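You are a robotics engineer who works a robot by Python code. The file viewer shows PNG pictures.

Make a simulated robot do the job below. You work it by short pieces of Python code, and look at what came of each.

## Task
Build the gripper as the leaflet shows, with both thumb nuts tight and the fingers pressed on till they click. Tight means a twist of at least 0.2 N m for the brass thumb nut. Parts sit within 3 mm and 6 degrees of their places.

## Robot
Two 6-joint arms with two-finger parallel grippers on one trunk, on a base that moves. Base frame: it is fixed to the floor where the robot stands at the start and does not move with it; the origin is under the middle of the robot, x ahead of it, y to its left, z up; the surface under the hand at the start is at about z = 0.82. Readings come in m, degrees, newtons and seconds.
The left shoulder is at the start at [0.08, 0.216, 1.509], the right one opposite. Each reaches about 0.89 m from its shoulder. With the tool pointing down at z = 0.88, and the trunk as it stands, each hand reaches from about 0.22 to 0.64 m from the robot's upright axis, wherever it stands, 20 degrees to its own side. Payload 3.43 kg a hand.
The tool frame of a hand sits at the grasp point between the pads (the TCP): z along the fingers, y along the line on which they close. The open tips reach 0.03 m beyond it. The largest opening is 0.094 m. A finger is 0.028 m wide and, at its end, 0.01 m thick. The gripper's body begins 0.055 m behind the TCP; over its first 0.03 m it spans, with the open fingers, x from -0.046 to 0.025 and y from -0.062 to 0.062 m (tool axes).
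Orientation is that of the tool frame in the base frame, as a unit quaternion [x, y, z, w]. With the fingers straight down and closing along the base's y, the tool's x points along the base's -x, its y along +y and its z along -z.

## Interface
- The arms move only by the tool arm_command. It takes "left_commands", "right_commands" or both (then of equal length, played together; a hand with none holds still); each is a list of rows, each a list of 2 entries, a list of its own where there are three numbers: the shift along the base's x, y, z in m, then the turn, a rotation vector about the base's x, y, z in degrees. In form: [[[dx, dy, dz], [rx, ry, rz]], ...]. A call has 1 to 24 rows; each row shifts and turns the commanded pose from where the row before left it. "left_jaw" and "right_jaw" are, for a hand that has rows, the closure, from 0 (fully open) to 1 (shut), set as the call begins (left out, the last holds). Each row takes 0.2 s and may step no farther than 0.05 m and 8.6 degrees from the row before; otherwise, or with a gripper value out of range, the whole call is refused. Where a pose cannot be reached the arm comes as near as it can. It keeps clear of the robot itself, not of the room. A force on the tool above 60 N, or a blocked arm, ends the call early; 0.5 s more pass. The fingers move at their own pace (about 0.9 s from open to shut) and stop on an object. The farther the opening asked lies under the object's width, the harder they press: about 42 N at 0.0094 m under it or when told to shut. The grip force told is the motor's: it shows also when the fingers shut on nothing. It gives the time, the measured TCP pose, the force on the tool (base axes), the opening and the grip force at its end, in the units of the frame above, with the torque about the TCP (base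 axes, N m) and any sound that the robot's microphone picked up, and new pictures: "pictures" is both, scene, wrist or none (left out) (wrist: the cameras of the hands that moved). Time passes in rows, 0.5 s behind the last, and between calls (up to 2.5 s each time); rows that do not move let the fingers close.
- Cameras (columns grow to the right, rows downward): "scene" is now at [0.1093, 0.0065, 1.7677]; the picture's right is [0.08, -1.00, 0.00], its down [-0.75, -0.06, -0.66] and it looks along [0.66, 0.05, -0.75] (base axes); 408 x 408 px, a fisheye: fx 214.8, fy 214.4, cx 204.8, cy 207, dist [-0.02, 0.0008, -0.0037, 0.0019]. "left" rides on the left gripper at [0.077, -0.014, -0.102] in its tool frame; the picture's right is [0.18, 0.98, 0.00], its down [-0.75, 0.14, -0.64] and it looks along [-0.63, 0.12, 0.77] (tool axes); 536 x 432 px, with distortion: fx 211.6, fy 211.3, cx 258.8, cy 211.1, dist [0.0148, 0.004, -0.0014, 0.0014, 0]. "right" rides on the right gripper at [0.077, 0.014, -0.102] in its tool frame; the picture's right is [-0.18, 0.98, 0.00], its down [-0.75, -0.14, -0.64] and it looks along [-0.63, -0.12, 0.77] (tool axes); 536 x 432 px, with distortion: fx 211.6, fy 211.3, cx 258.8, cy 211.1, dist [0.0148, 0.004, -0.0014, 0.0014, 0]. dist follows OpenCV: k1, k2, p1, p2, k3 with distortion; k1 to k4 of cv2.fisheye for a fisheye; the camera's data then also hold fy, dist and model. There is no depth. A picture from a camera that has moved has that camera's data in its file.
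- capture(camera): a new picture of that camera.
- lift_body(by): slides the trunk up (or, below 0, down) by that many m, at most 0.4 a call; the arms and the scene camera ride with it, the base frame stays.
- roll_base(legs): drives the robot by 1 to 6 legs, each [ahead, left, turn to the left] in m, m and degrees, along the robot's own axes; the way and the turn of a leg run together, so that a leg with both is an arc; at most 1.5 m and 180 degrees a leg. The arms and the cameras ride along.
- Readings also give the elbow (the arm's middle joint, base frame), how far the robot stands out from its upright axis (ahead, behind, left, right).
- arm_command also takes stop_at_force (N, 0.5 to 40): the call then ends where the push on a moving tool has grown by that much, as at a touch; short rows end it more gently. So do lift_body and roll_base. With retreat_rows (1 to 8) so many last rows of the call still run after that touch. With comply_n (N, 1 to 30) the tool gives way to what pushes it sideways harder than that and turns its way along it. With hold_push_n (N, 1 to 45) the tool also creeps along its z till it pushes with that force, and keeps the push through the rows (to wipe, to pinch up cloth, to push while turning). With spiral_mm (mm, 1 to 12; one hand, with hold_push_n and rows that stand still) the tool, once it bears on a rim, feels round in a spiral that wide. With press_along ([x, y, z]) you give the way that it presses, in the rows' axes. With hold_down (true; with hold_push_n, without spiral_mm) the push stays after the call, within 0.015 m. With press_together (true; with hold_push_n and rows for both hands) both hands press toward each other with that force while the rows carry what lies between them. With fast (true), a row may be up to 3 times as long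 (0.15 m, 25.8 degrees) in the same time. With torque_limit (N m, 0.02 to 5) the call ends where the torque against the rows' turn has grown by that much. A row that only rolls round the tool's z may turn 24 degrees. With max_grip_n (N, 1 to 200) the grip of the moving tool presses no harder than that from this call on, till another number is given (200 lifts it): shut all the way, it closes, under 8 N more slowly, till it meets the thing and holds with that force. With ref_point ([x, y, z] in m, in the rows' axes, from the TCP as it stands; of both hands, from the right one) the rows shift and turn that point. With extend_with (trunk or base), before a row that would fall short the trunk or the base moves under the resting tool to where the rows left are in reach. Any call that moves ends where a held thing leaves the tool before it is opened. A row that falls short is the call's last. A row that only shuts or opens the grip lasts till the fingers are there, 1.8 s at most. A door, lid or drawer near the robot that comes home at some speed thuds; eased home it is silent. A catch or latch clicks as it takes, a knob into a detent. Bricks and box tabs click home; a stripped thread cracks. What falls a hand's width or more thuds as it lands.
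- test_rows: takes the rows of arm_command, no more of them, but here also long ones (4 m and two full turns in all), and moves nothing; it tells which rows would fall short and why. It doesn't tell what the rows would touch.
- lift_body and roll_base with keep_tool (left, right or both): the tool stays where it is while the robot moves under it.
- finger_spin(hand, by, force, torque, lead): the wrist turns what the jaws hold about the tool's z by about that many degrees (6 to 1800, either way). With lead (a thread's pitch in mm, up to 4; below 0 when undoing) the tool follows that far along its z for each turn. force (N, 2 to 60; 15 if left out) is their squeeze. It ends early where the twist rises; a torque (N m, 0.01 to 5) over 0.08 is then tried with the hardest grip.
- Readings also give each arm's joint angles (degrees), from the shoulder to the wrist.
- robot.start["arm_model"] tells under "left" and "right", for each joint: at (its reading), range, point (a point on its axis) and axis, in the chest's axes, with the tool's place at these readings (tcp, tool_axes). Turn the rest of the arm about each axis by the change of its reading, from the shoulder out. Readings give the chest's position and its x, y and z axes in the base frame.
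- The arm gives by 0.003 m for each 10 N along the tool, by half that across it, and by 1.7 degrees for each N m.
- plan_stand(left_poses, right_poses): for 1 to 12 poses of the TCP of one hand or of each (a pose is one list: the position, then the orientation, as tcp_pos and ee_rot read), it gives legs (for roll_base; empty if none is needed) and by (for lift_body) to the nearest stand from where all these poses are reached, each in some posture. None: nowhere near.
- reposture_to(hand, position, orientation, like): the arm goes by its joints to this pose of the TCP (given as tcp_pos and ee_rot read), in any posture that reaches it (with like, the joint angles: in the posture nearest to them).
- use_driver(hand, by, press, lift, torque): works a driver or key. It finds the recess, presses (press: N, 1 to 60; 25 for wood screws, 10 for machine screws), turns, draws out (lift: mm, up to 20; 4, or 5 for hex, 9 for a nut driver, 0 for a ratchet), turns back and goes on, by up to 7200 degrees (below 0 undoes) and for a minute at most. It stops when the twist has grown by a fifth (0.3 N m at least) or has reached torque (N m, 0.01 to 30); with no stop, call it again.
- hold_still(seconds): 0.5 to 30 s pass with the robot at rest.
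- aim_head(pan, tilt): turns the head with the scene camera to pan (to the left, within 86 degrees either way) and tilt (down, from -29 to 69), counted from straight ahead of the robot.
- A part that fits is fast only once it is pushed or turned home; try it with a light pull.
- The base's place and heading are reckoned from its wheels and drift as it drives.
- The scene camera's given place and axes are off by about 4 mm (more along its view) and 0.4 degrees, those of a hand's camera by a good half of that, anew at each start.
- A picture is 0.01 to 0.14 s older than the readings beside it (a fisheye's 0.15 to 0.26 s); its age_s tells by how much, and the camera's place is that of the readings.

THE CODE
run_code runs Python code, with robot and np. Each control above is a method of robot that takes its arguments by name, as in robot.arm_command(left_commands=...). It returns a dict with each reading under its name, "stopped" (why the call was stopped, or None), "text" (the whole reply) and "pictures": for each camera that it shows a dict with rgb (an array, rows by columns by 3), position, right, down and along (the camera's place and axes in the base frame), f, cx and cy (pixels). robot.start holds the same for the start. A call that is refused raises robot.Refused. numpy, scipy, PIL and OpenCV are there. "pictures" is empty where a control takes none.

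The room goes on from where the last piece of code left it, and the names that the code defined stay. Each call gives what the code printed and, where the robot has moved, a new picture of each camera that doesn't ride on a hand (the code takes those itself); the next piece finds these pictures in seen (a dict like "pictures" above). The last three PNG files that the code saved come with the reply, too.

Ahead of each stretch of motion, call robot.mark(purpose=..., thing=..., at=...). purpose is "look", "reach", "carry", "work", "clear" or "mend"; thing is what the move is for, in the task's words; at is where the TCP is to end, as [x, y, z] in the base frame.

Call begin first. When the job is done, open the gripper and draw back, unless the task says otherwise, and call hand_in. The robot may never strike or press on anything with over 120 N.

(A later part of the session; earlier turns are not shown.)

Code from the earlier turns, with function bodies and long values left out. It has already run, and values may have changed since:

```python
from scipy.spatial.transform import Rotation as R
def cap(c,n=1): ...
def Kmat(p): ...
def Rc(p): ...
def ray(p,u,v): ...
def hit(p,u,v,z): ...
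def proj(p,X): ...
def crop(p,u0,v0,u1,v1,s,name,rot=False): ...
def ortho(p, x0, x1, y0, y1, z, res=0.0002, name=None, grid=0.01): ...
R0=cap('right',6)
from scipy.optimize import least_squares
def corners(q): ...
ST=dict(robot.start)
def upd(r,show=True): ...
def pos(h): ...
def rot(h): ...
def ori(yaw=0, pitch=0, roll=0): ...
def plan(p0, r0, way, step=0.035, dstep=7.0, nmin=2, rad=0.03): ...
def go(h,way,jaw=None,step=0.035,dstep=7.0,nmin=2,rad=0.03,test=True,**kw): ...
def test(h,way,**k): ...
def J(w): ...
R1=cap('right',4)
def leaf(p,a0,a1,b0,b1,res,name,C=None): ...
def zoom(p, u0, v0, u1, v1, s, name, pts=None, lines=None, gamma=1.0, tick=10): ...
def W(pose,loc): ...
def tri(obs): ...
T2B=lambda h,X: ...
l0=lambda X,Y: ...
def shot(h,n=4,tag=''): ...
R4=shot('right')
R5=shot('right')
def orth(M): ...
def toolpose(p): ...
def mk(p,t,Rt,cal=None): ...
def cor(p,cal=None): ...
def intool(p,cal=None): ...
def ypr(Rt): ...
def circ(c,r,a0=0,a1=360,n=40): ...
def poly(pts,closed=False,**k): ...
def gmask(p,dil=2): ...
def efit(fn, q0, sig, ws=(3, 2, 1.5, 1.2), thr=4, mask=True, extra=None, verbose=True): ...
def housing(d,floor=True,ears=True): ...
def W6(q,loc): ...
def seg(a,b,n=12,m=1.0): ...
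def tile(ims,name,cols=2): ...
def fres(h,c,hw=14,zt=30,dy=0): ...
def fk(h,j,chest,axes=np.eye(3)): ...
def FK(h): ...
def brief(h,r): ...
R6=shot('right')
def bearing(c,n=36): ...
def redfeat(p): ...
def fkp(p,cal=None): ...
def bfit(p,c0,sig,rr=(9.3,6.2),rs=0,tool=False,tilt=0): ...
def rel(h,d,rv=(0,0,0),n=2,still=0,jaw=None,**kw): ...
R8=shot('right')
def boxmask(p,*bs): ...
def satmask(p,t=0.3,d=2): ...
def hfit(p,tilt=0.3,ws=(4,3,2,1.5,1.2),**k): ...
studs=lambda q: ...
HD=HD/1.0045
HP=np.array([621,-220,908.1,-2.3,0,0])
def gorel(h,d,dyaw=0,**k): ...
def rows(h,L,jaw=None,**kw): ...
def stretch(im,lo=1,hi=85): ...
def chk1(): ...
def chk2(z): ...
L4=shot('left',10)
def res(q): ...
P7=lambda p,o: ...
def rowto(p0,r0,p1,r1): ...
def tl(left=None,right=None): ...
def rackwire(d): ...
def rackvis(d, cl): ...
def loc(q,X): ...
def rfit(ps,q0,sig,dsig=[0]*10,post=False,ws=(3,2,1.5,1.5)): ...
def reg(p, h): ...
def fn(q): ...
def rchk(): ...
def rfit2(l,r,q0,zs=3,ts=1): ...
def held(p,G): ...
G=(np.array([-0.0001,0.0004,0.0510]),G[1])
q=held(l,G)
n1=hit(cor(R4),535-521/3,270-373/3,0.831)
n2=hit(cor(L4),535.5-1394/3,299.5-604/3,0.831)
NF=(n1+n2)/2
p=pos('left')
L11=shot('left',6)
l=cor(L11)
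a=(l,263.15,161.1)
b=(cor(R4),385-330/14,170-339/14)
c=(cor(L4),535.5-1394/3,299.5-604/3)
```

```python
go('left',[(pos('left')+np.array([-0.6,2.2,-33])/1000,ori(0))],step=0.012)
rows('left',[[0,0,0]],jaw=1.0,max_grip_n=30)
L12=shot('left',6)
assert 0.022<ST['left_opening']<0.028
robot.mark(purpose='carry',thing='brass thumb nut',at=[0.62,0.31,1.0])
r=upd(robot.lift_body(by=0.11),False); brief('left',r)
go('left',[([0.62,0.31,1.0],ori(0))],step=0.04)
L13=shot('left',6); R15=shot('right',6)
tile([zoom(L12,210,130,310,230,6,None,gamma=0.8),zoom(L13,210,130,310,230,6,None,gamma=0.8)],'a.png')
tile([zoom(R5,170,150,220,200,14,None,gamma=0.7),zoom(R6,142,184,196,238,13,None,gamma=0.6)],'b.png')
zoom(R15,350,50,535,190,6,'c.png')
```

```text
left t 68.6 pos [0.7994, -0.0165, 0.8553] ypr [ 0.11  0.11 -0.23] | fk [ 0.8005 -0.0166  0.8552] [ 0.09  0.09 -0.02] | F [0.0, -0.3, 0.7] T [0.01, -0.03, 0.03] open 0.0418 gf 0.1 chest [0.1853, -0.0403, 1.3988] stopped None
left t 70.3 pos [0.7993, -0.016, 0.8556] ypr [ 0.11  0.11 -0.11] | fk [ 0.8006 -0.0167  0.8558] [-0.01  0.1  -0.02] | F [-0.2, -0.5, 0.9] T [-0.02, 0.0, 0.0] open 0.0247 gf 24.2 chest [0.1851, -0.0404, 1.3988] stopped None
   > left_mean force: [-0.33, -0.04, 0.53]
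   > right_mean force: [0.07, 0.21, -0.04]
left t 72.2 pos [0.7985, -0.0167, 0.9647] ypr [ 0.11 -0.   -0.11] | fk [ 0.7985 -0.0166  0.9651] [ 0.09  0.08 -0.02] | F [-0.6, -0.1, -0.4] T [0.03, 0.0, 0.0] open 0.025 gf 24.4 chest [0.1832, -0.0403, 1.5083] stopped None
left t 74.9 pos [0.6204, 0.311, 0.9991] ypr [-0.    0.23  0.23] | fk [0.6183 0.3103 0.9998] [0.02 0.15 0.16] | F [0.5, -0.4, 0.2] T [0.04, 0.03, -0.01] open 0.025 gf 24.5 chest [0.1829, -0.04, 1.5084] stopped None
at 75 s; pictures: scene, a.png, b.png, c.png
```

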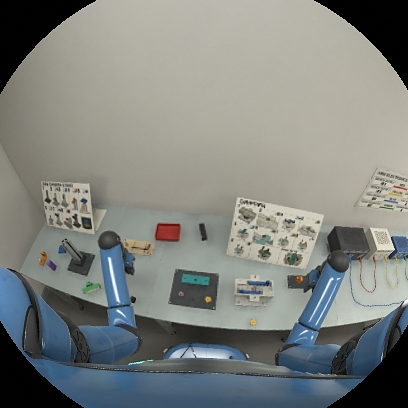

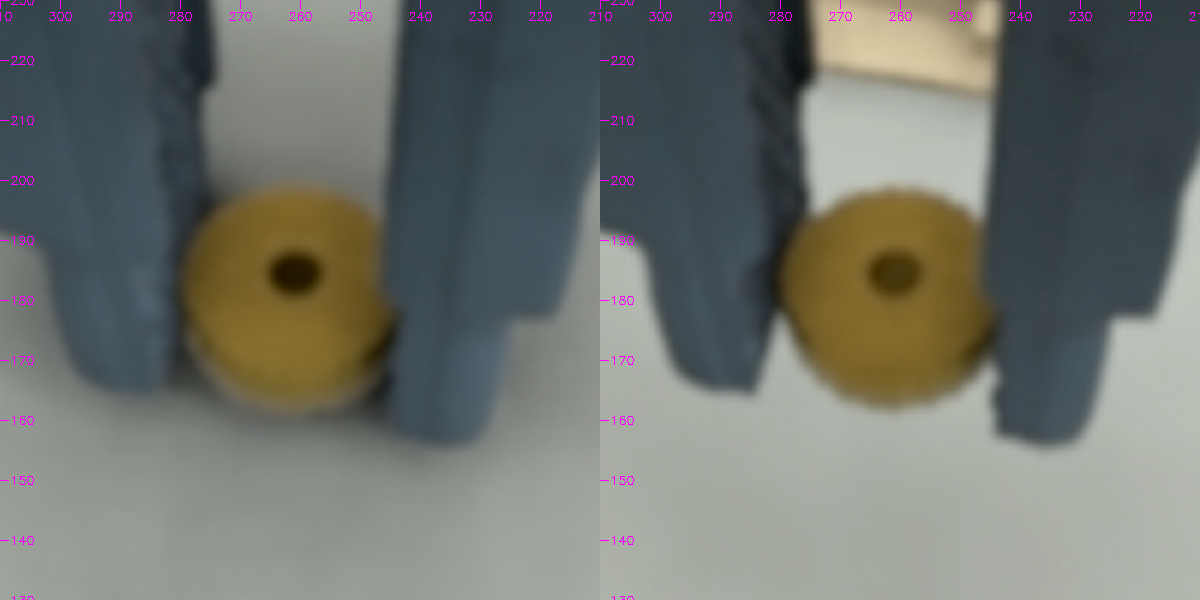

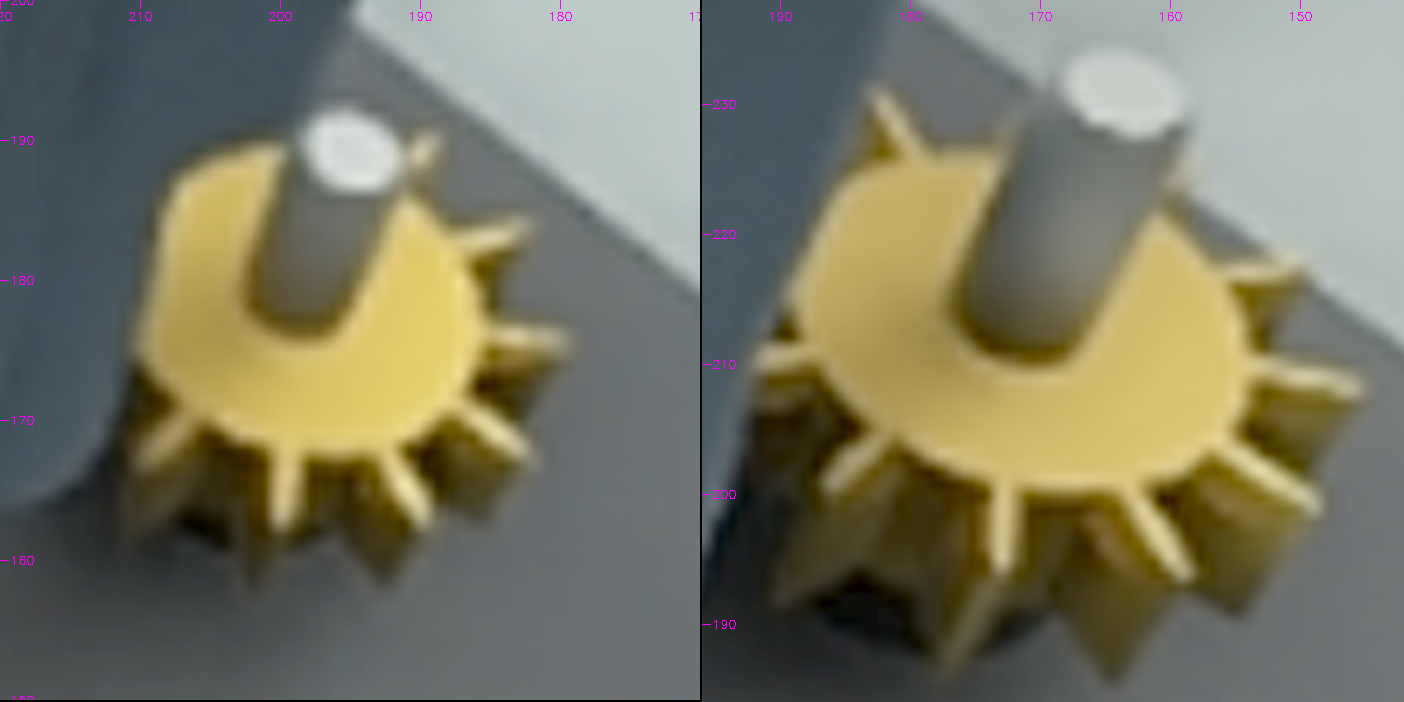

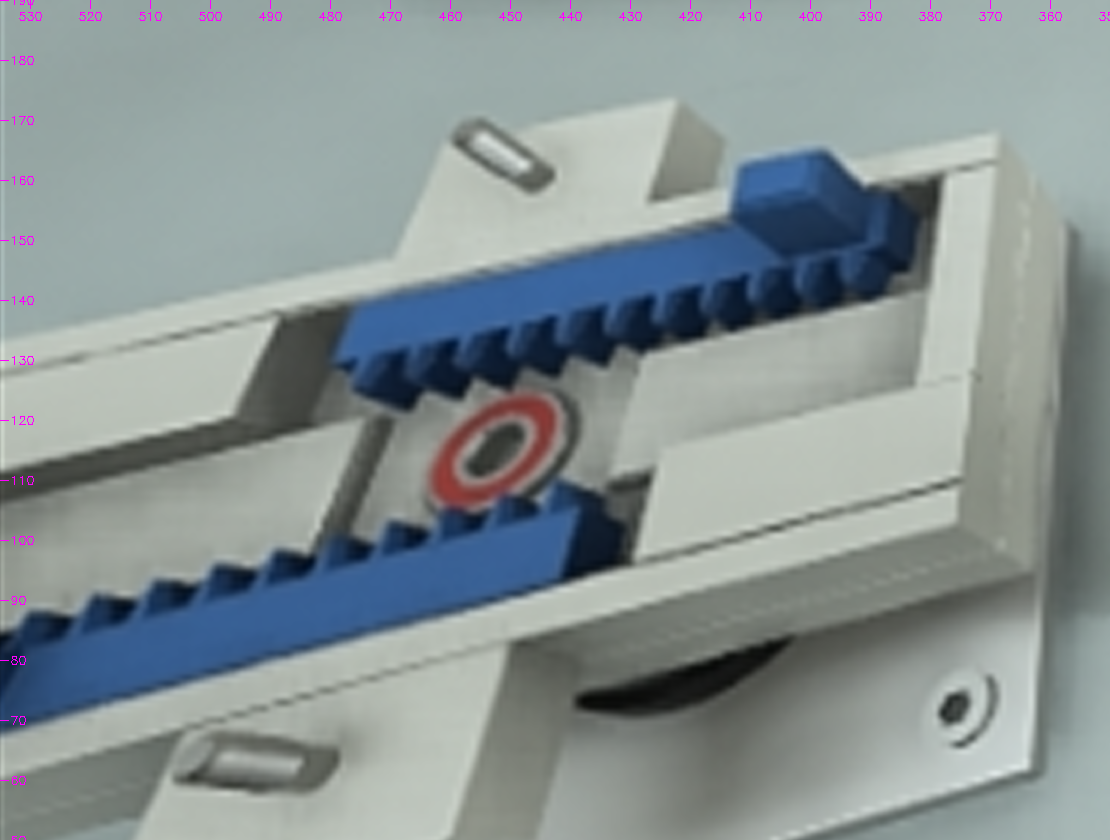

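```python
p5,p6,p1=cor(R5),cor(R6),cor(R1)
a5=lambda X,Y:(220-X/14,200-Y/14); a6=lambda X,Y:(196-(X-702)/13,238-Y/13); a1=lambda X,Y:(535-X/8,160-Y/8)
ob=[(p5,k,0,a5(*x)) for k,x in enumerate([(143,467),(286,528),(428,524),(529,460),(568,344),(528,226),(437,135)])]+[(p6,k,0,a6(*x)) for k,x in enumerate([(826,490),(1002,572),(1190,579),(1318,508),(1360,387),(1302,268)])]+[(p6,-3,0,a6(872,92))]
ob+=[(p5,k,1,a5(*x)) for k,x in enumerate([(128,540),(259,594),(390,595),(490,524)])]+[(p6,k,1,a6(*x)) for k,x in enumerate([(778,605),(943,684),(1114,686),(1240,618)])]
def res(q):
    x,y,z,ph,Rr,t,sh=q
    o=[proj(p,np.array([x+Rr*np.cos(np.radians(ph+30*k)),y+Rr*np.sin(np.radians(ph+30*k)),z-t*b])/1000)[0]-uv for p,k,b,uv in ob]
    o+=[(proj(p,np.array([x,y,z+sh])/1000)[0]-uv)*2 for p,uv in ((p5,a5(352,153)),(p6,a6(1122,93)))]
    return np.concatenate(o)
s=least_squares(res,[579,-24,845,100,17.5,10,17]); print(s.x,np.sqrt(np.mean(s.fun**2)))
PN=s.x
print(tri([(p5,*a5(352,153)),(p6,*a6(1122,93)),(p1,*a1(1061,657))]))
r=cor(R15); r=reg(r,hfit(r))
for X,Y in [(406,412),(458,402),(508,392),(556,377)]: print(loc(HP,hit(r,535-X/6,190-Y/6,(HP[2]-HD[4])/1000)))
```

```text
[579.274  -26.4285 843.3147  93.0654  17.3998  11.0554  16.2369] 1.4370899216391717
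(array([ 0.5783, -0.0244,  0.8613]), [[0.1, -0.9], [-1.7, -0.9], [-0.4, 1.6]])
   n 227 of 352 med|e| 0.2
[ 13.1154  20.0582 -14.7586]
[ 12.7292  11.7379 -14.7586]
[ 12.4364   3.6462 -14.7586]
[ 13.2509  -3.9201 -14.7586]
at 75 s; pictures: none, as the robot has not moved
```

```python
robot.mark(purpose='reach',thing='pinion',at=[0.579,-0.025,0.878])
go('right',[([0.579,-0.05,0.985],ori(3)),([0.579,-0.025,0.912],ori(3))],jaw=J(0.04),step=0.04,rad=0.04)
R16=shot('right',8); p=cor(R16)
zoom(p,215,125,305,205,12,'a.png',gamma=0.7); zoom(p,100,60,480,260,3,'b.png',gamma=0.7)
ortho(p,0.554,0.604,-0.05,0.0,0.844,0.00006,'c.png',0.005)
```

```text
right t 78.3 pos [0.5795, -0.0257, 0.9116] ypr [ 3.09  0.11 -0.23] | fk [ 0.5781 -0.0245  0.912 ] [ 2.98  0.16 -0.25] | F [0.2, -0.1, 0.3] T [-0.01, 0.02, 0.0] open 0.0398 gf 0.1 chest [0.1829, -0.0401, 1.5084] stopped None
at 78 s; pictures: scene, a.png, b.png, c.png
```

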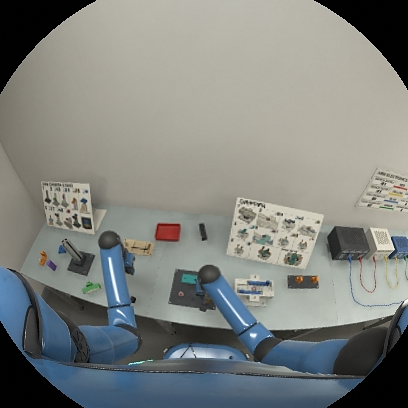

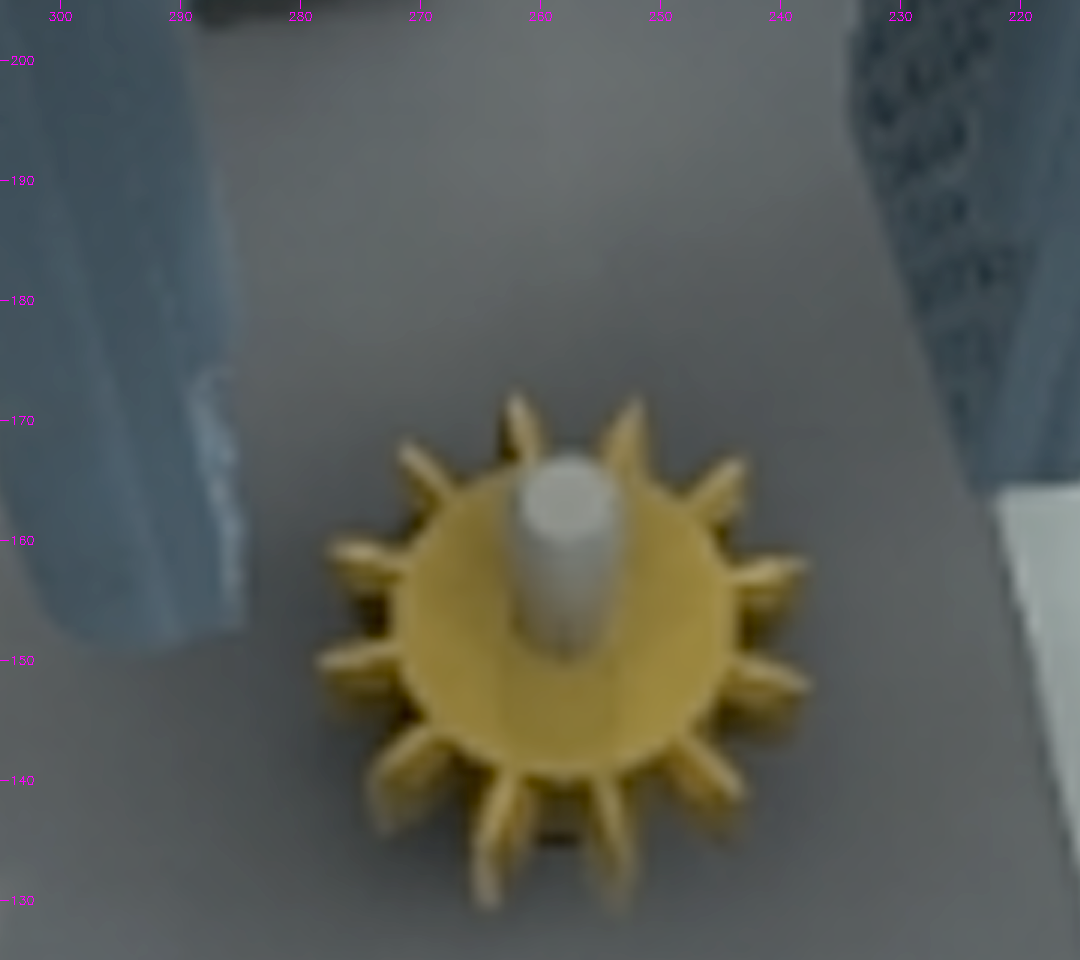

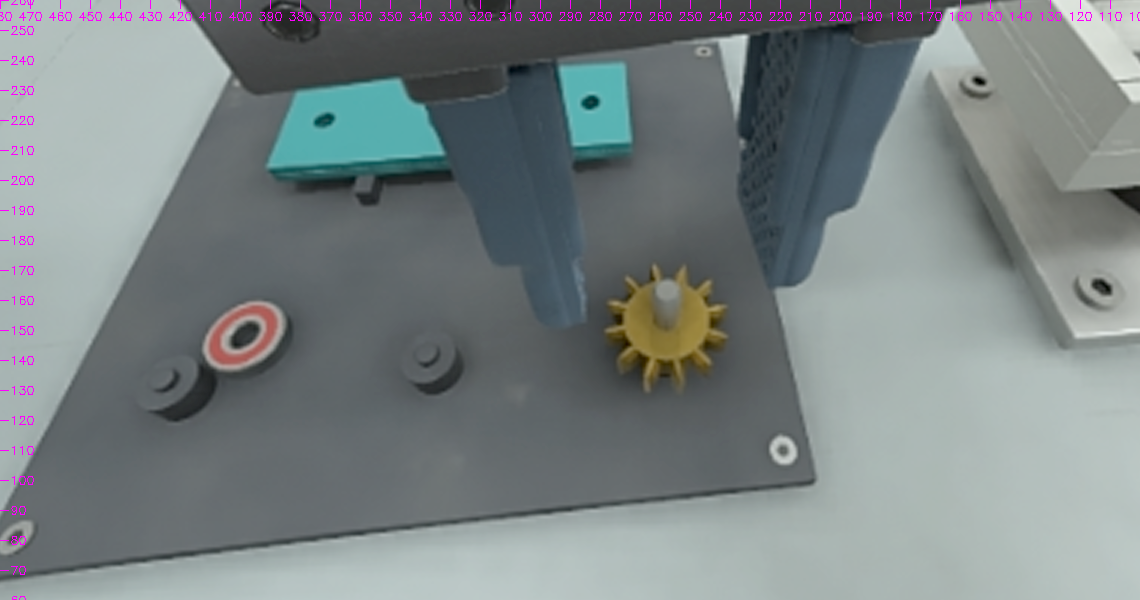

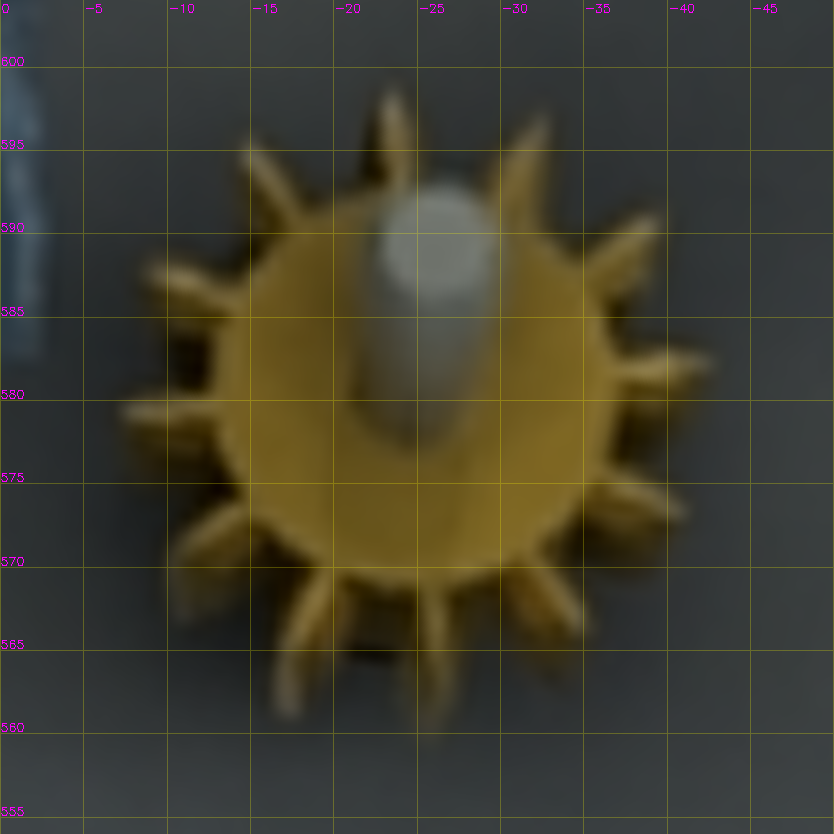

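```python
d=np.array([580.5,-24.9,879])-p['t']*1000; print(d)
go('right',[(pos('right')+d/1000,ori(3))],step=0.012,jaw=J(0.022))
rows('right',[[0,0,0]],jaw=1.0,max_grip_n=40)
R17=shot('right',6); p17=cor(R17)
assert 0.004<ST['right_opening']<0.010
robot.mark(purpose='carry',thing='pinion',at=[0.621,-0.220,0.941])
r=rows('right',[[0,0,3]]*5,stop_at_force=8)
if not r['stopped']:
    pp=pos('right')
    go('right',[(pp+[0,0,0.04],None),([0.60,-0.09,0.995],ori(0)),([0.621,-0.220,0.995],ori(-4)),([0.621,-0.220,0.968],ori(-4))],rad=0.02)
R18=shot('right',8); p18=cor(R18); h=hfit(p18); print(h); p18=reg(p18,h); print(loc(HP,p18['t']),p17['t'])
tile([zoom(R17,210,130,310,230,6,None,gamma=0.7),zoom(R18,210,130,310,230,6,None,gamma=0.7)],'a.png'); zoom(R18,110,60,410,240,4,'b.png')
```

```text
[  1.1555  -0.3325 -33.4172]
right t 80.0 pos [0.5784, -0.0238, 0.8788] ypr [ 3.09 -0.23  0.12] | fk [ 0.5783 -0.0238  0.8796] [ 3.06 -0.03  0.21] | F [-0.2, 0.1, -0.4] T [0.01, 0.05, 0.0] open 0.0222 gf 0.1 chest [0.183, -0.0399, 1.5084] stopped None
right t 81.0 pos [0.5785, -0.0238, 0.8784] ypr [ 3.09 -0.23  0.12] | fk [ 0.5779 -0.0242  0.8791] [ 3.06 -0.11  0.16] | F [0.5, -0.2, -0.9] T [0.0, -0.02, 0.02] open 0.0062 gf 41.8 chest [0.1829, -0.04, 1.5084] stopped None
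   > left_mean force: [0.04, 0.1, -0.31]
   > right_mean force: [0.04, -0.15, 0.28]
right t 82.5 pos [0.5796, -0.0245, 0.8936] ypr [ 3.09 -0.23  0.12] | fk [ 0.5787 -0.0236  0.8949] [ 3.07 -0.03  0.21] | F [0.4, -0.2, -1.3] T [0.04, -0.03, 0.03] open 0.0062 gf 41.8 chest [0.1829, -0.04, 1.5084] stopped None
right t 84.9 pos [0.6208, -0.2199, 0.9675] ypr [-4.36  0.   -0.11] | fk [ 0.6202 -0.2201  0.9686] [-4.22 -0.01 -0.01] | F [-0.1, 0.5, -1.7] T [0.03, -0.01, 0.01] open 0.0062 gf 42.2 chest [0.183, -0.0399, 1.5084] stopped None
   n 220 of 352 med|e| 0.18
[ 619.0248 -218.2051  909.69     -2.234     0.0465   -0.3025]
[-0.4234 -2.0508 59.5832] [ 0.5789 -0.0241  0.8789]
at 85 s; pictures: scene, a.png, b.png
```

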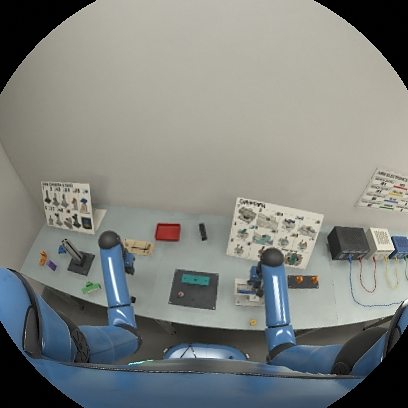

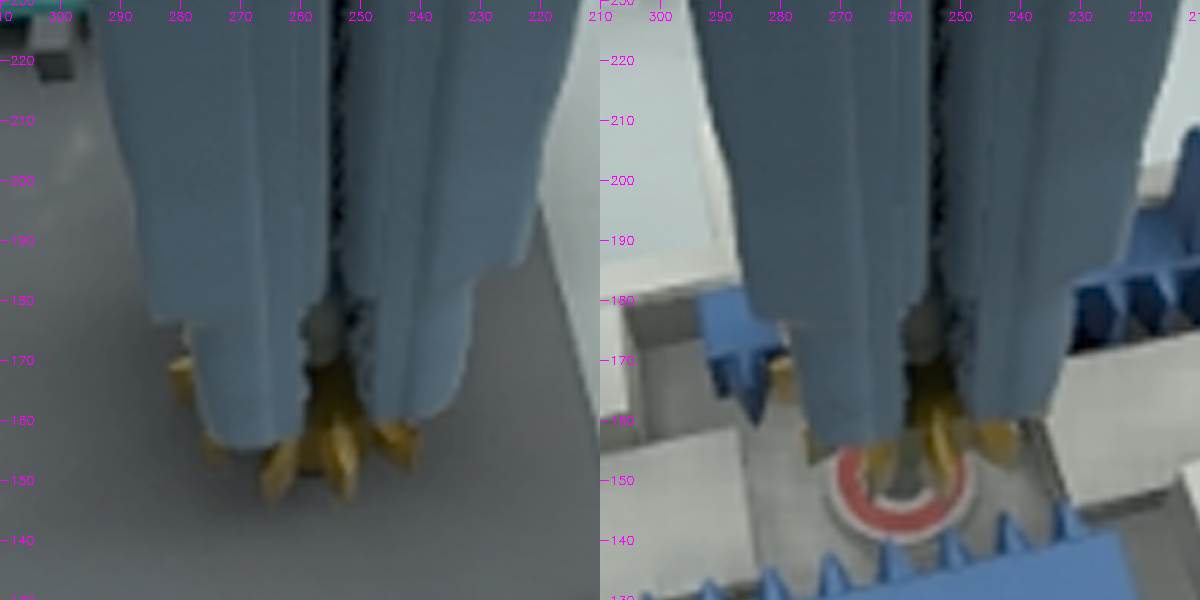

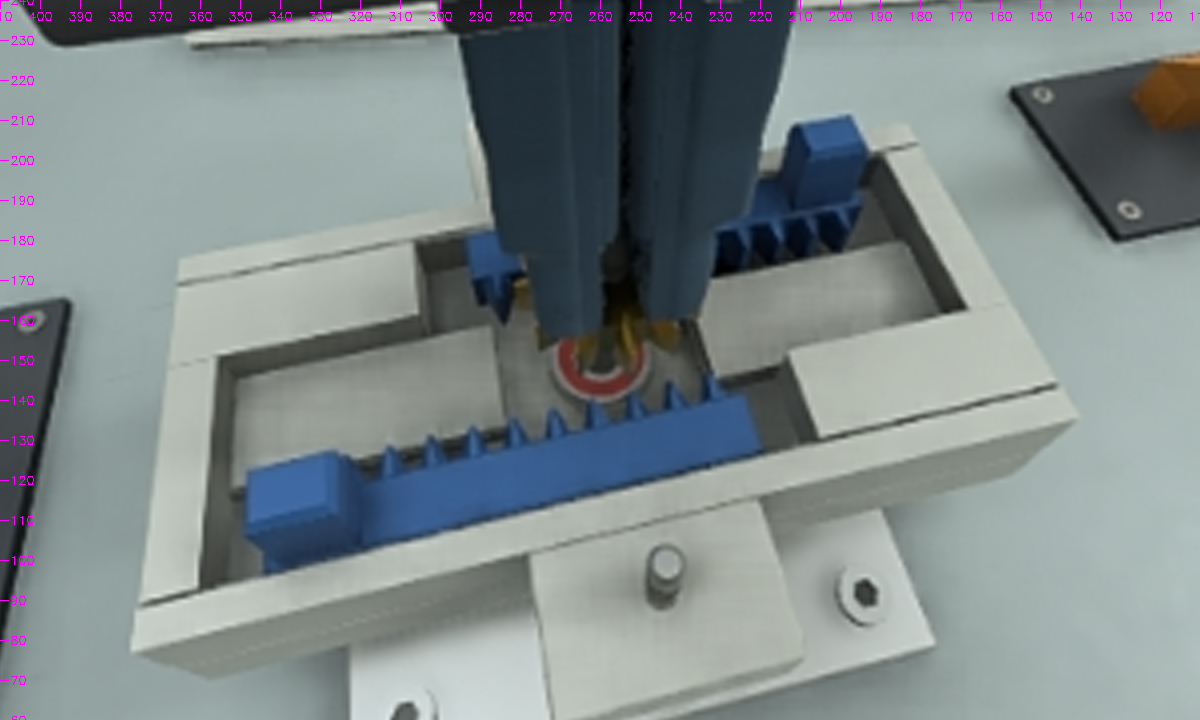

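```python
p16=cor(R16)
def ccfit(p,c0,r,sig=(3,3,0),rs=1,ws=(2,1.5,1.2),ch=None,a0=0,a1=360):
    p=dict(p)
    if ch is not None: p['feat']=p['rgb'][...,ch:ch+1]
    return efit(lambda q:[(p,[circ(q[:3],q[3],a0,a1)/1000])],np.r_[c0,r],list(sig)+[rs],ws=ws,mask=False,verbose=False)
for nm,uv,z,r_ in (('screw',(480-783/3,260-450/3),0.8255,3.5),('bearing',(480-245/3,260-335/3),0.832,9.2)):
    c=hit(p16,*uv,z)*1000; a=ccfit(p16,c,r_,ch=1); b=ccfit(p17,a[:3],a[3],ch=1,ws=(1.8,1.5,1.2)); print(nm,a,b,b-a)
def gear(c,ph,t=11.5): 
    o=[]
    for k in range(12):
        e=np.array([np.cos(np.radians(ph+30*k)),np.sin(np.radians(ph+30*k)),0]); o.append(np.array([c+12*e,c+17.5*e,c+17.5*e-[0,0,t]])/1000)
    return o+[circ(c,4)/1000]
c=np.array([580.5,-24.1,845.0])
tile([zoom(p16,230,125,285,180,12,None,gamma=0.6,lines=gear(np.array([580.5,-24.9,845]),4.7)),zoom(p17,230,135,285,190,12,None,gamma=0.5,lines=gear(c,4.7)),zoom(p17,230,135,285,190,12,None,gamma=0.5),zoom(p18,230,135,285,190,12,None,gamma=0.6)],'a.png')
for X,Y in [(515,419),(554,408),(593,399),(632,390),(672,382),(711,374)]: print(loc(HP,hit(p18,410-X/4,240-Y/4,(HP[2]-2.9)/1000)))
print(loc(HP,hit(p18,410-504/4,240-323/4,(HP[2]-14.76)/1000)))
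```

```text
screw [547.0392 -52.9491 825.5      3.5913] [546.2104 -52.4402 825.5      3.604 ] [-0.8288  0.5089  0.      0.0128]
bearing [597.9752  98.4475 832.      10.7865] [596.4186  98.1308 832.      10.7913] [-1.5566 -0.3167  0.      0.0048]
[-12.8959  19.608   -2.9   ]
[-12.4529  11.8697  -2.9   ]
[-12.3883   4.0783  -2.9   ]
[-12.3182  -3.8252  -2.9   ]
[-12.4839 -11.9814  -2.9   ]
[-12.6031 -20.0453  -2.9   ]
[ 13.5543  19.1044 -14.76  ]
at 85 s; pictures: a.png
```

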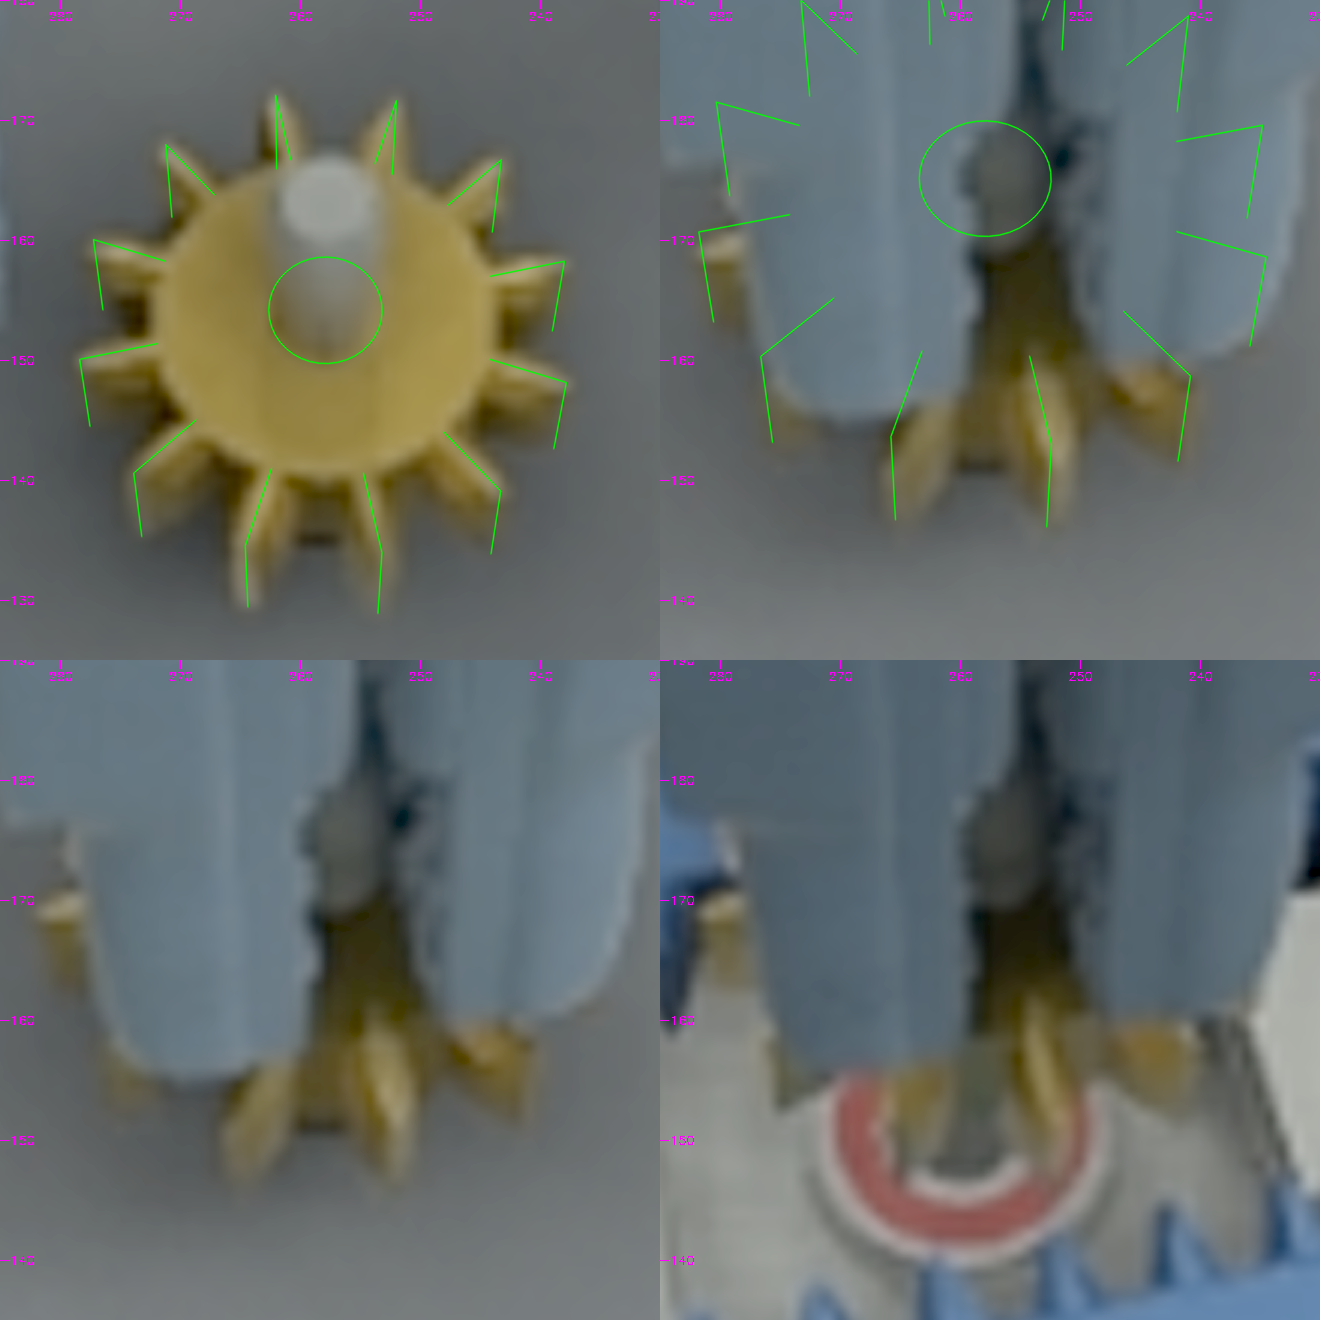

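```python
GP=(p17['Rt'].T@(np.array([580.0,-24.45,845])/1000-p17['t']),p17['Rt'].T@R.from_euler('z',4.7,degrees=True).as_matrix())
b=bfit(boxmask(p18,(240,150,290,190),(252,140,268,190)),W6(HP,(0,0,-11.4))[0]*1000,(3,3,0),rr=(9.2,6.09)); print(loc(HP,b[:3]/1000))
r=cor(R15); r=reg(r,hfit(r)); b=bfit(r,W6(HP,(0,0,-11.4))[0]*1000,(3,3,0),rr=(9.2,6.09)); print(loc(HP,b[:3]/1000))
print(loc(HP,held(p18,GP)[:3]/1000),held(p18,GP)[3:])
rows('right',[[-0.15,0.6,-3,0.08]]*4+[[0,0,-1.5]]*2)
def pchk():
    p=cor(shot('right',6)); p=reg(p,hfit(p)); q=held(p,GP); print('pinion',loc(HP,q[:3]/1000),q[3:],'tcp',loc(HP,p['t']))
    zoom(p,205,115,315,205,10,'a.png',gamma=0.6); return p
p=pchk()
```

```text
n 7 of 80 med|e| 0.03
[  0.2825  -0.227  -11.4   ]
   n 227 of 352 med|e| 0.2
   n 76 of 80 med|e| 0.11
[  0.2873  -0.0047 -11.4   ]
[ 0.6902 -2.3717 25.6842] [-2.6976 -0.1682  0.2417]
right t 86.5 pos [0.62, -0.2172, 0.9524] ypr [-3.78  0.   -0.11] | fk [ 0.619  -0.2177  0.9533] [-3.82 -0.01 -0.01] | F [0.2, 0.5, -0.3] T [-0.01, 0.04, 0.03] open 0.0062 gf 41.9 chest [0.183, -0.04, 1.5084] stopped None
   n 200 of 352 med|e| 0.14
pinion [ 0.1156  0.4225 10.6087] [-2.2671 -0.1425  0.2173] tcp [-0.9851  0.7495 44.5081]
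at 86 s; pictures: scene, a.png
```

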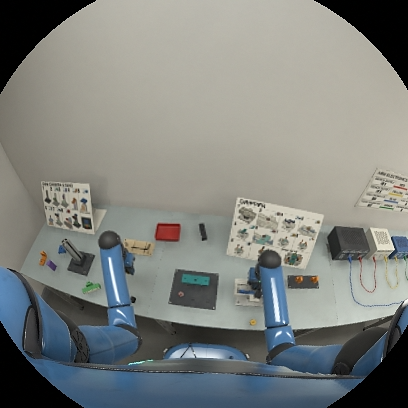

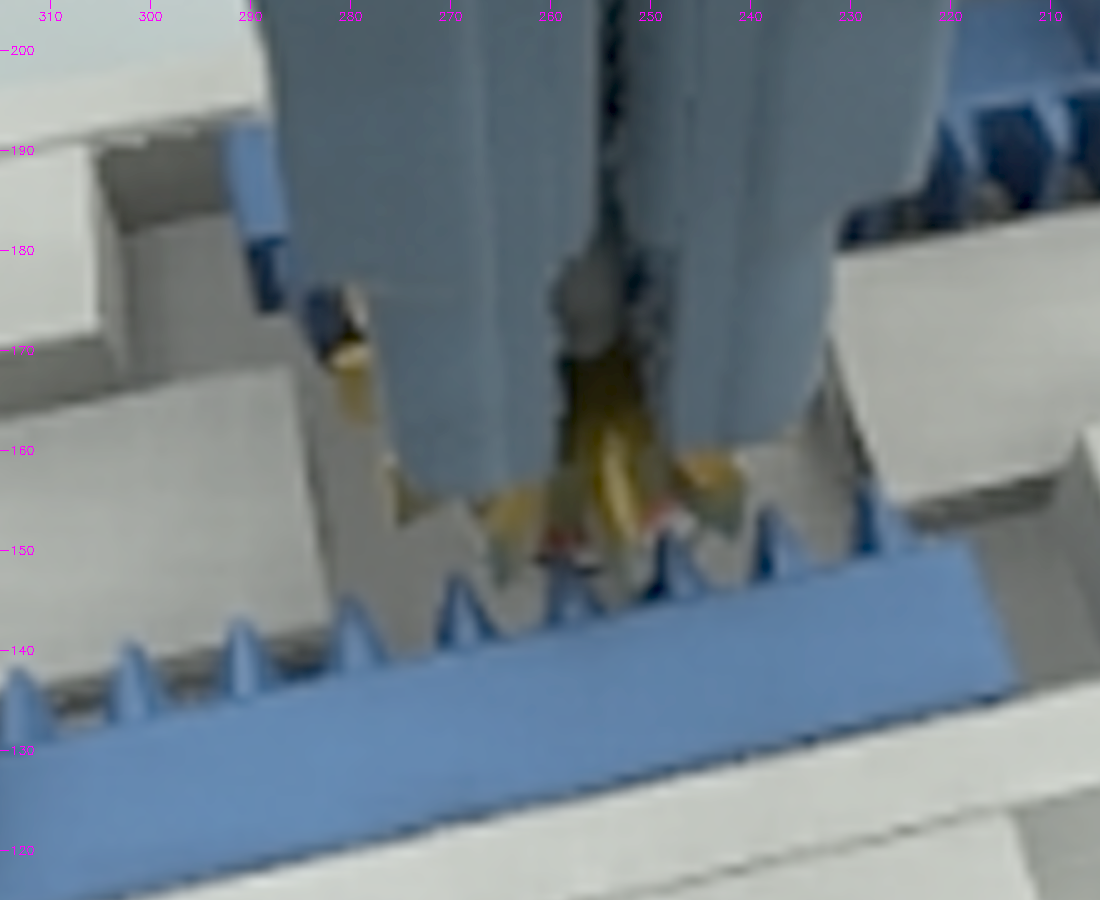

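```python
robot.mark(purpose='work',thing='pinion',at=[0.620,-0.218,0.942])
rows('right',[[0.08,-0.22,-0.7]]*2+[[0,0,-0.8]]*16,stop_at_force=5)
p=pchk()
```

```text
right t 90.4 pos [0.62, -0.2189, 0.9413] ypr [-3.78  0.   -0.11] | fk [ 0.6186 -0.2188  0.9404] [-3.82  0.01 -0.01] | F [-1.3, -0.4, 3.8] T [-0.01, 0.08, 0.01] open 0.0062 gf 42.2 chest [0.1815, -0.0405, 1.5081] stopped None
   n 198 of 352 med|e| 0.14
pinion [ 0.6042 -0.2395 -1.9247] [-2.2316 -0.1402  0.2848] tcp [-0.4953  0.0468 31.9752]
at 90 s; pictures: scene, a.png
```

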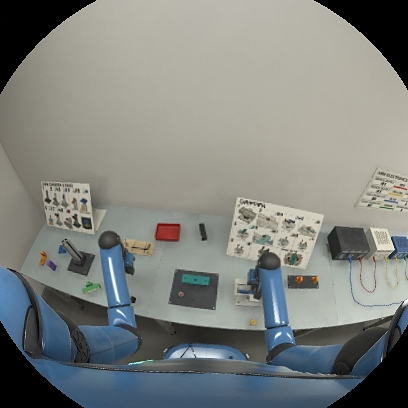

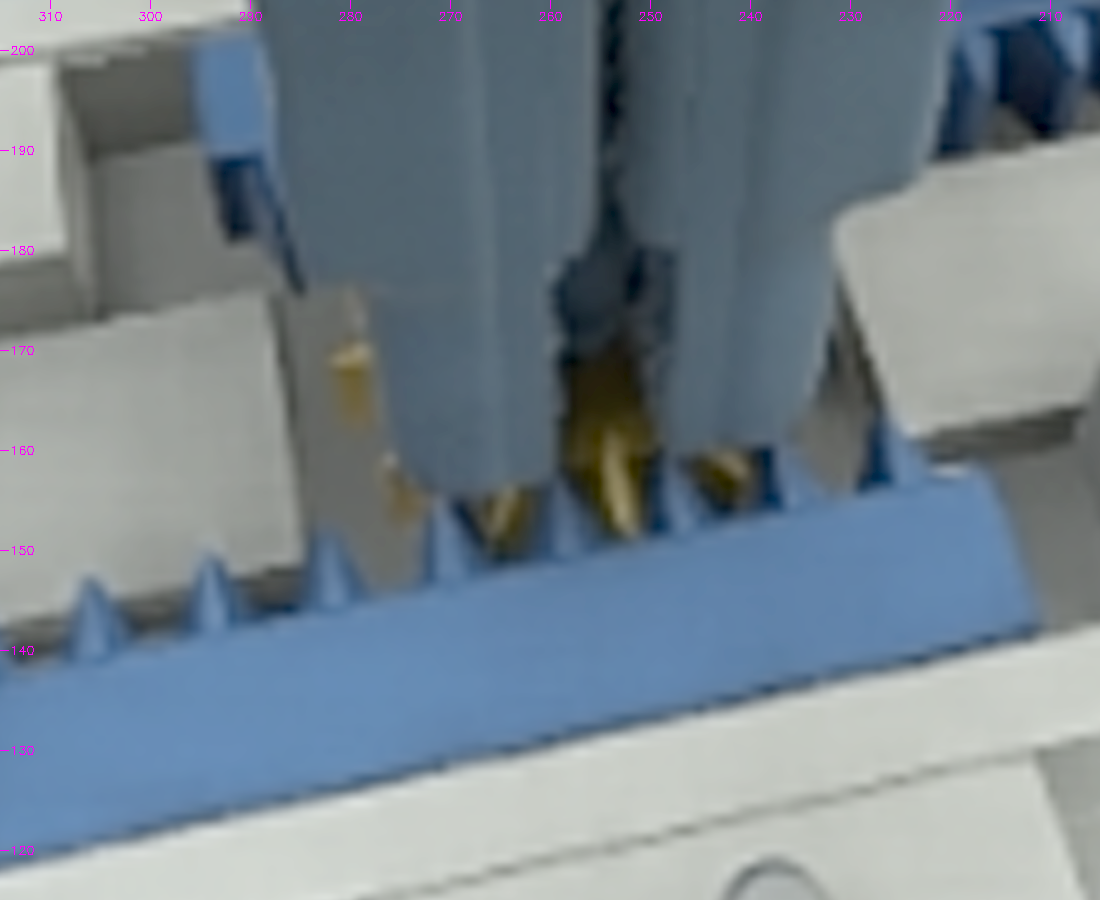

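```python
rows('right',[[0,0,-1.1]]*2+[[0,0,0]]*2)
p=pchk()
z5=lambda X,Y:(p5,400-X/5,260-Y/5)
cl=hit(*z5(214,444),0.8415); cr=hit(*z5(628,198),0.8415); print(cl,cr,np.linalg.norm(cl-cr))
cl2=hit(p16,480-324/3,260-120/3,0.8415); cr2=hit(p16,480-590/3,260-102/3,0.8415); print(cl2,cr2,np.linalg.norm(cl2-cr2))
CV=(cl+cr+cl2+cr2)/4; d=cl-cr+cl2-cr2; cyaw=np.degrees(np.arctan2(d[1],d[0]))-180; print(CV,cyaw)
robot.mark(purpose='clear',thing='pinion',at=[0.620,-0.218,0.985])
rows('right',[[-0.2,0,1.5]]*2,jaw=J(0.062))
gorel('right',[0,0,42],step=0.02)
R19=shot('right',8); p19=cor(R19); p19=reg(p19,hfit(p19))
zoom(p19,160,80,360,220,6,'b.png',lines=gear(W6(HP,(0.2,0,-1.9))[0]*1000,-2.3))
```

```text
right t 91.3 pos [0.6199, -0.2189, 0.9413] ypr [-3.78  0.23  0.01] | fk [ 0.6187 -0.2187  0.9405] [-3.82  0.12  0.01] | F [0.0, -0.9, 7.8] T [-0.03, 0.0, -0.03] open 0.0062 gf 42.5 chest [0.1811, -0.0404, 1.508] stopped None
   > left_mean force: [0.14, -0.33, -0.67]
   > right_mean force: [0.51, -0.47, 7.94]
   n 198 of 352 med|e| 0.11
pinion [ 0.5939 -0.2103 -1.9412] [-2.2304 -0.3009  0.2519] tcp [-0.6007  0.0954 31.9553]
[0.6734 0.0887 0.8415] [ 0.6698 -0.0079  0.8415] 0.09661965559609692
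[0.6746 0.0881 0.8415] [ 0.6715 -0.0082  0.8415] 0.09632857696874227
[0.6723 0.0402 0.8415] -91.97736203204028
right t 92.3 pos [0.6208, -0.2186, 0.94] ypr [-3.78  0.11  0.12] | fk [ 0.6176 -0.2186  0.9402] [-3.83  0.12 -0.09] | F [-0.5, 0.5, 0.2] T [0.01, 0.01, 0.02] open 0.0618 gf 0.1 chest [0.1815, -0.0405, 1.508] stopped None
right t 93.4 pos [0.6207, -0.2173, 0.9822] ypr [-3.78  0.23  0.01] | fk [ 0.6181 -0.2187  0.9816] [-3.84  0.21 -0.07] | F [1.0, -0.2, 0.5] T [-0.01, 0.0, -0.03] open 0.0618 gf 0.1 chest [0.1818, -0.0406, 1.508] stopped None
   n 232 of 352 med|e| 0.18
at 93 s; pictures: scene, a.png, b.png
```

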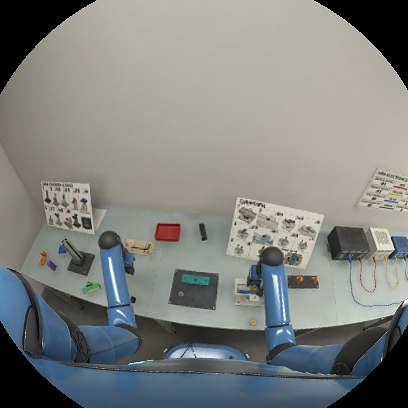

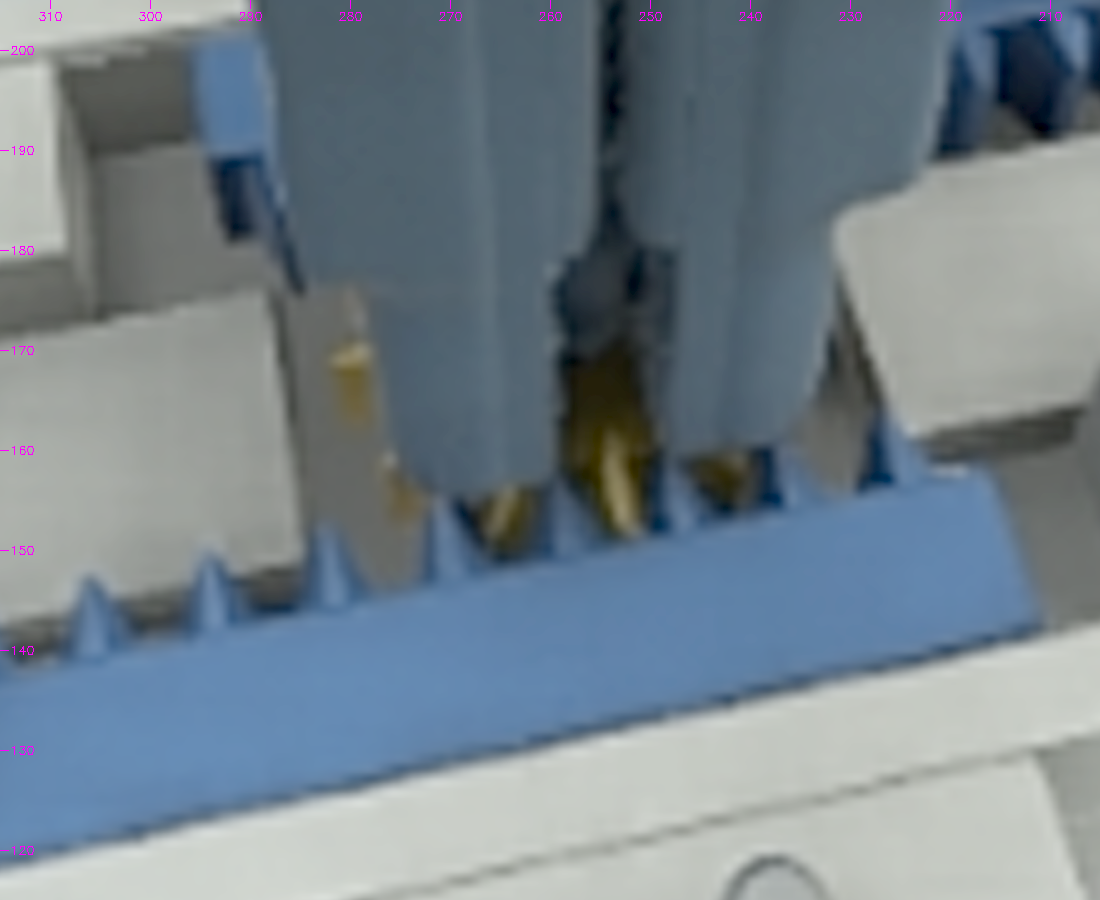

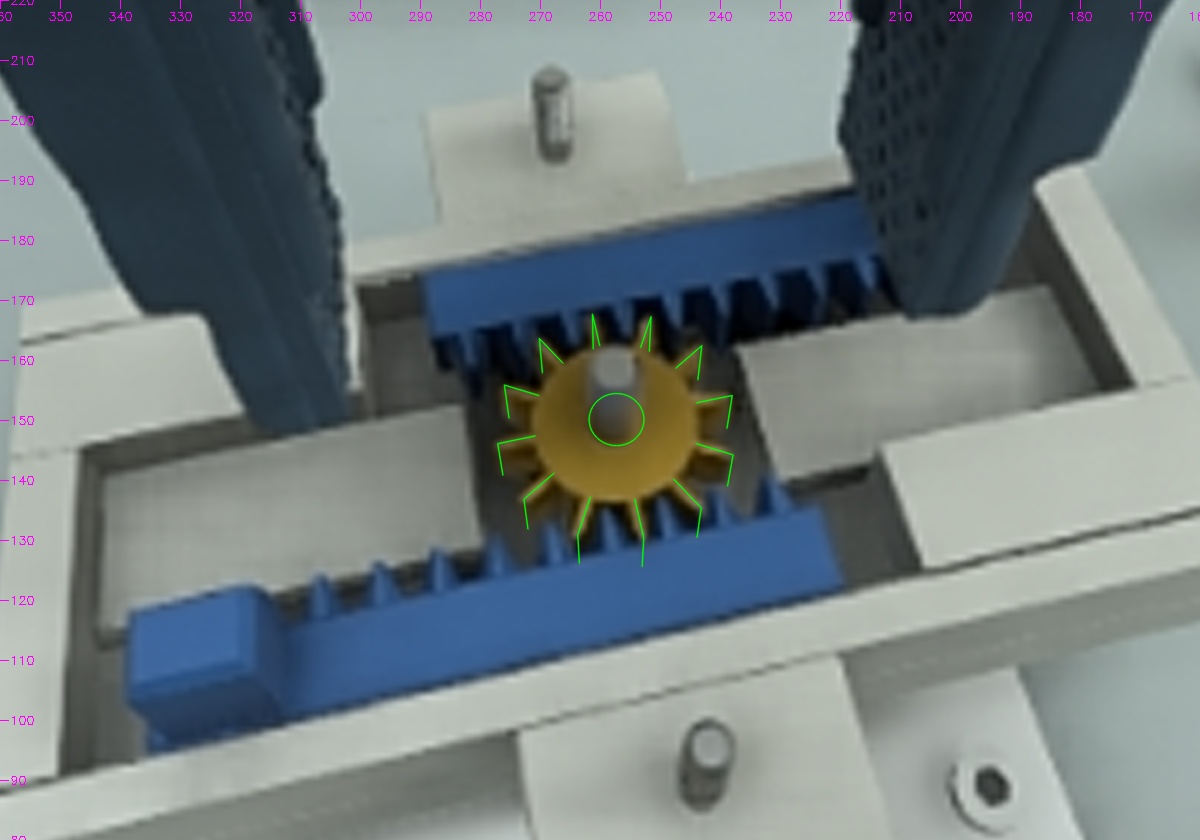

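```python
robot.mark(purpose='reach',thing='cover',at=[0.672,0.040,0.8665])
go('right',[([0.645,-0.09,0.99],ori(-45)),([0.672,0.040,0.955],ori(-92)),([0.672,0.040,0.90],ori(-92))],dstep=7.5,rad=0.03)
R20=shot('right',8); p20=cor(R20)
CD=np.array([62,21,48,3.5,11.5,8.0])
def coverm(d):
    A,B,S_,r,pr,t=d
    return poly([(A,B,0),(A,-B,0),(-A,-B,0),(-A,B,0)],True,n=24,m=2)+[circ((S_,0,0),r,n=20),circ((-S_,0,0),r,n=20),circ((0,0,0),pr)]
def cfit(p,q0,sig,ds=[0]*6,ws=(3,2,1.5,1.2)): return efit(lambda q:[(p,[W6(q,c) for c in coverm(q[6:])])],np.r_[q0,CD],list(sig)+list(ds),ws=ws)
q=cfit(p20,[672,40,842,-92,0,0],[3,3,3,2,0.3,0.3],[1,1,0,1,1,0]); print(q,p20['t'])
zoom(p20,180,60,340,230,6,'a.png',gamma=0.8,lines=[W6(q,c) for c in coverm(q[6:])])
```

```text
right t 96.9 pos [0.6716, 0.0404, 0.9008] ypr [-92.11  -0.     0.  ] | fk [0.6704 0.0395 0.9015] [-92.02  -0.05   0.07] | F [0.4, 0.9, 0.3] T [-0.04, -0.01, 0.01] open 0.0618 gf 0.1 chest [0.182, -0.0405, 1.508] stopped None
   n 176 of 176 med|e| 0.1
[670.2185  39.3032 841.6139 -92.1862  -0.0599  -0.0632  61.9656  20.9853  48.       3.5714  11.4414   8.    ] [0.6707 0.0396 0.901 ]
at 97 s; pictures: scene, a.png
```

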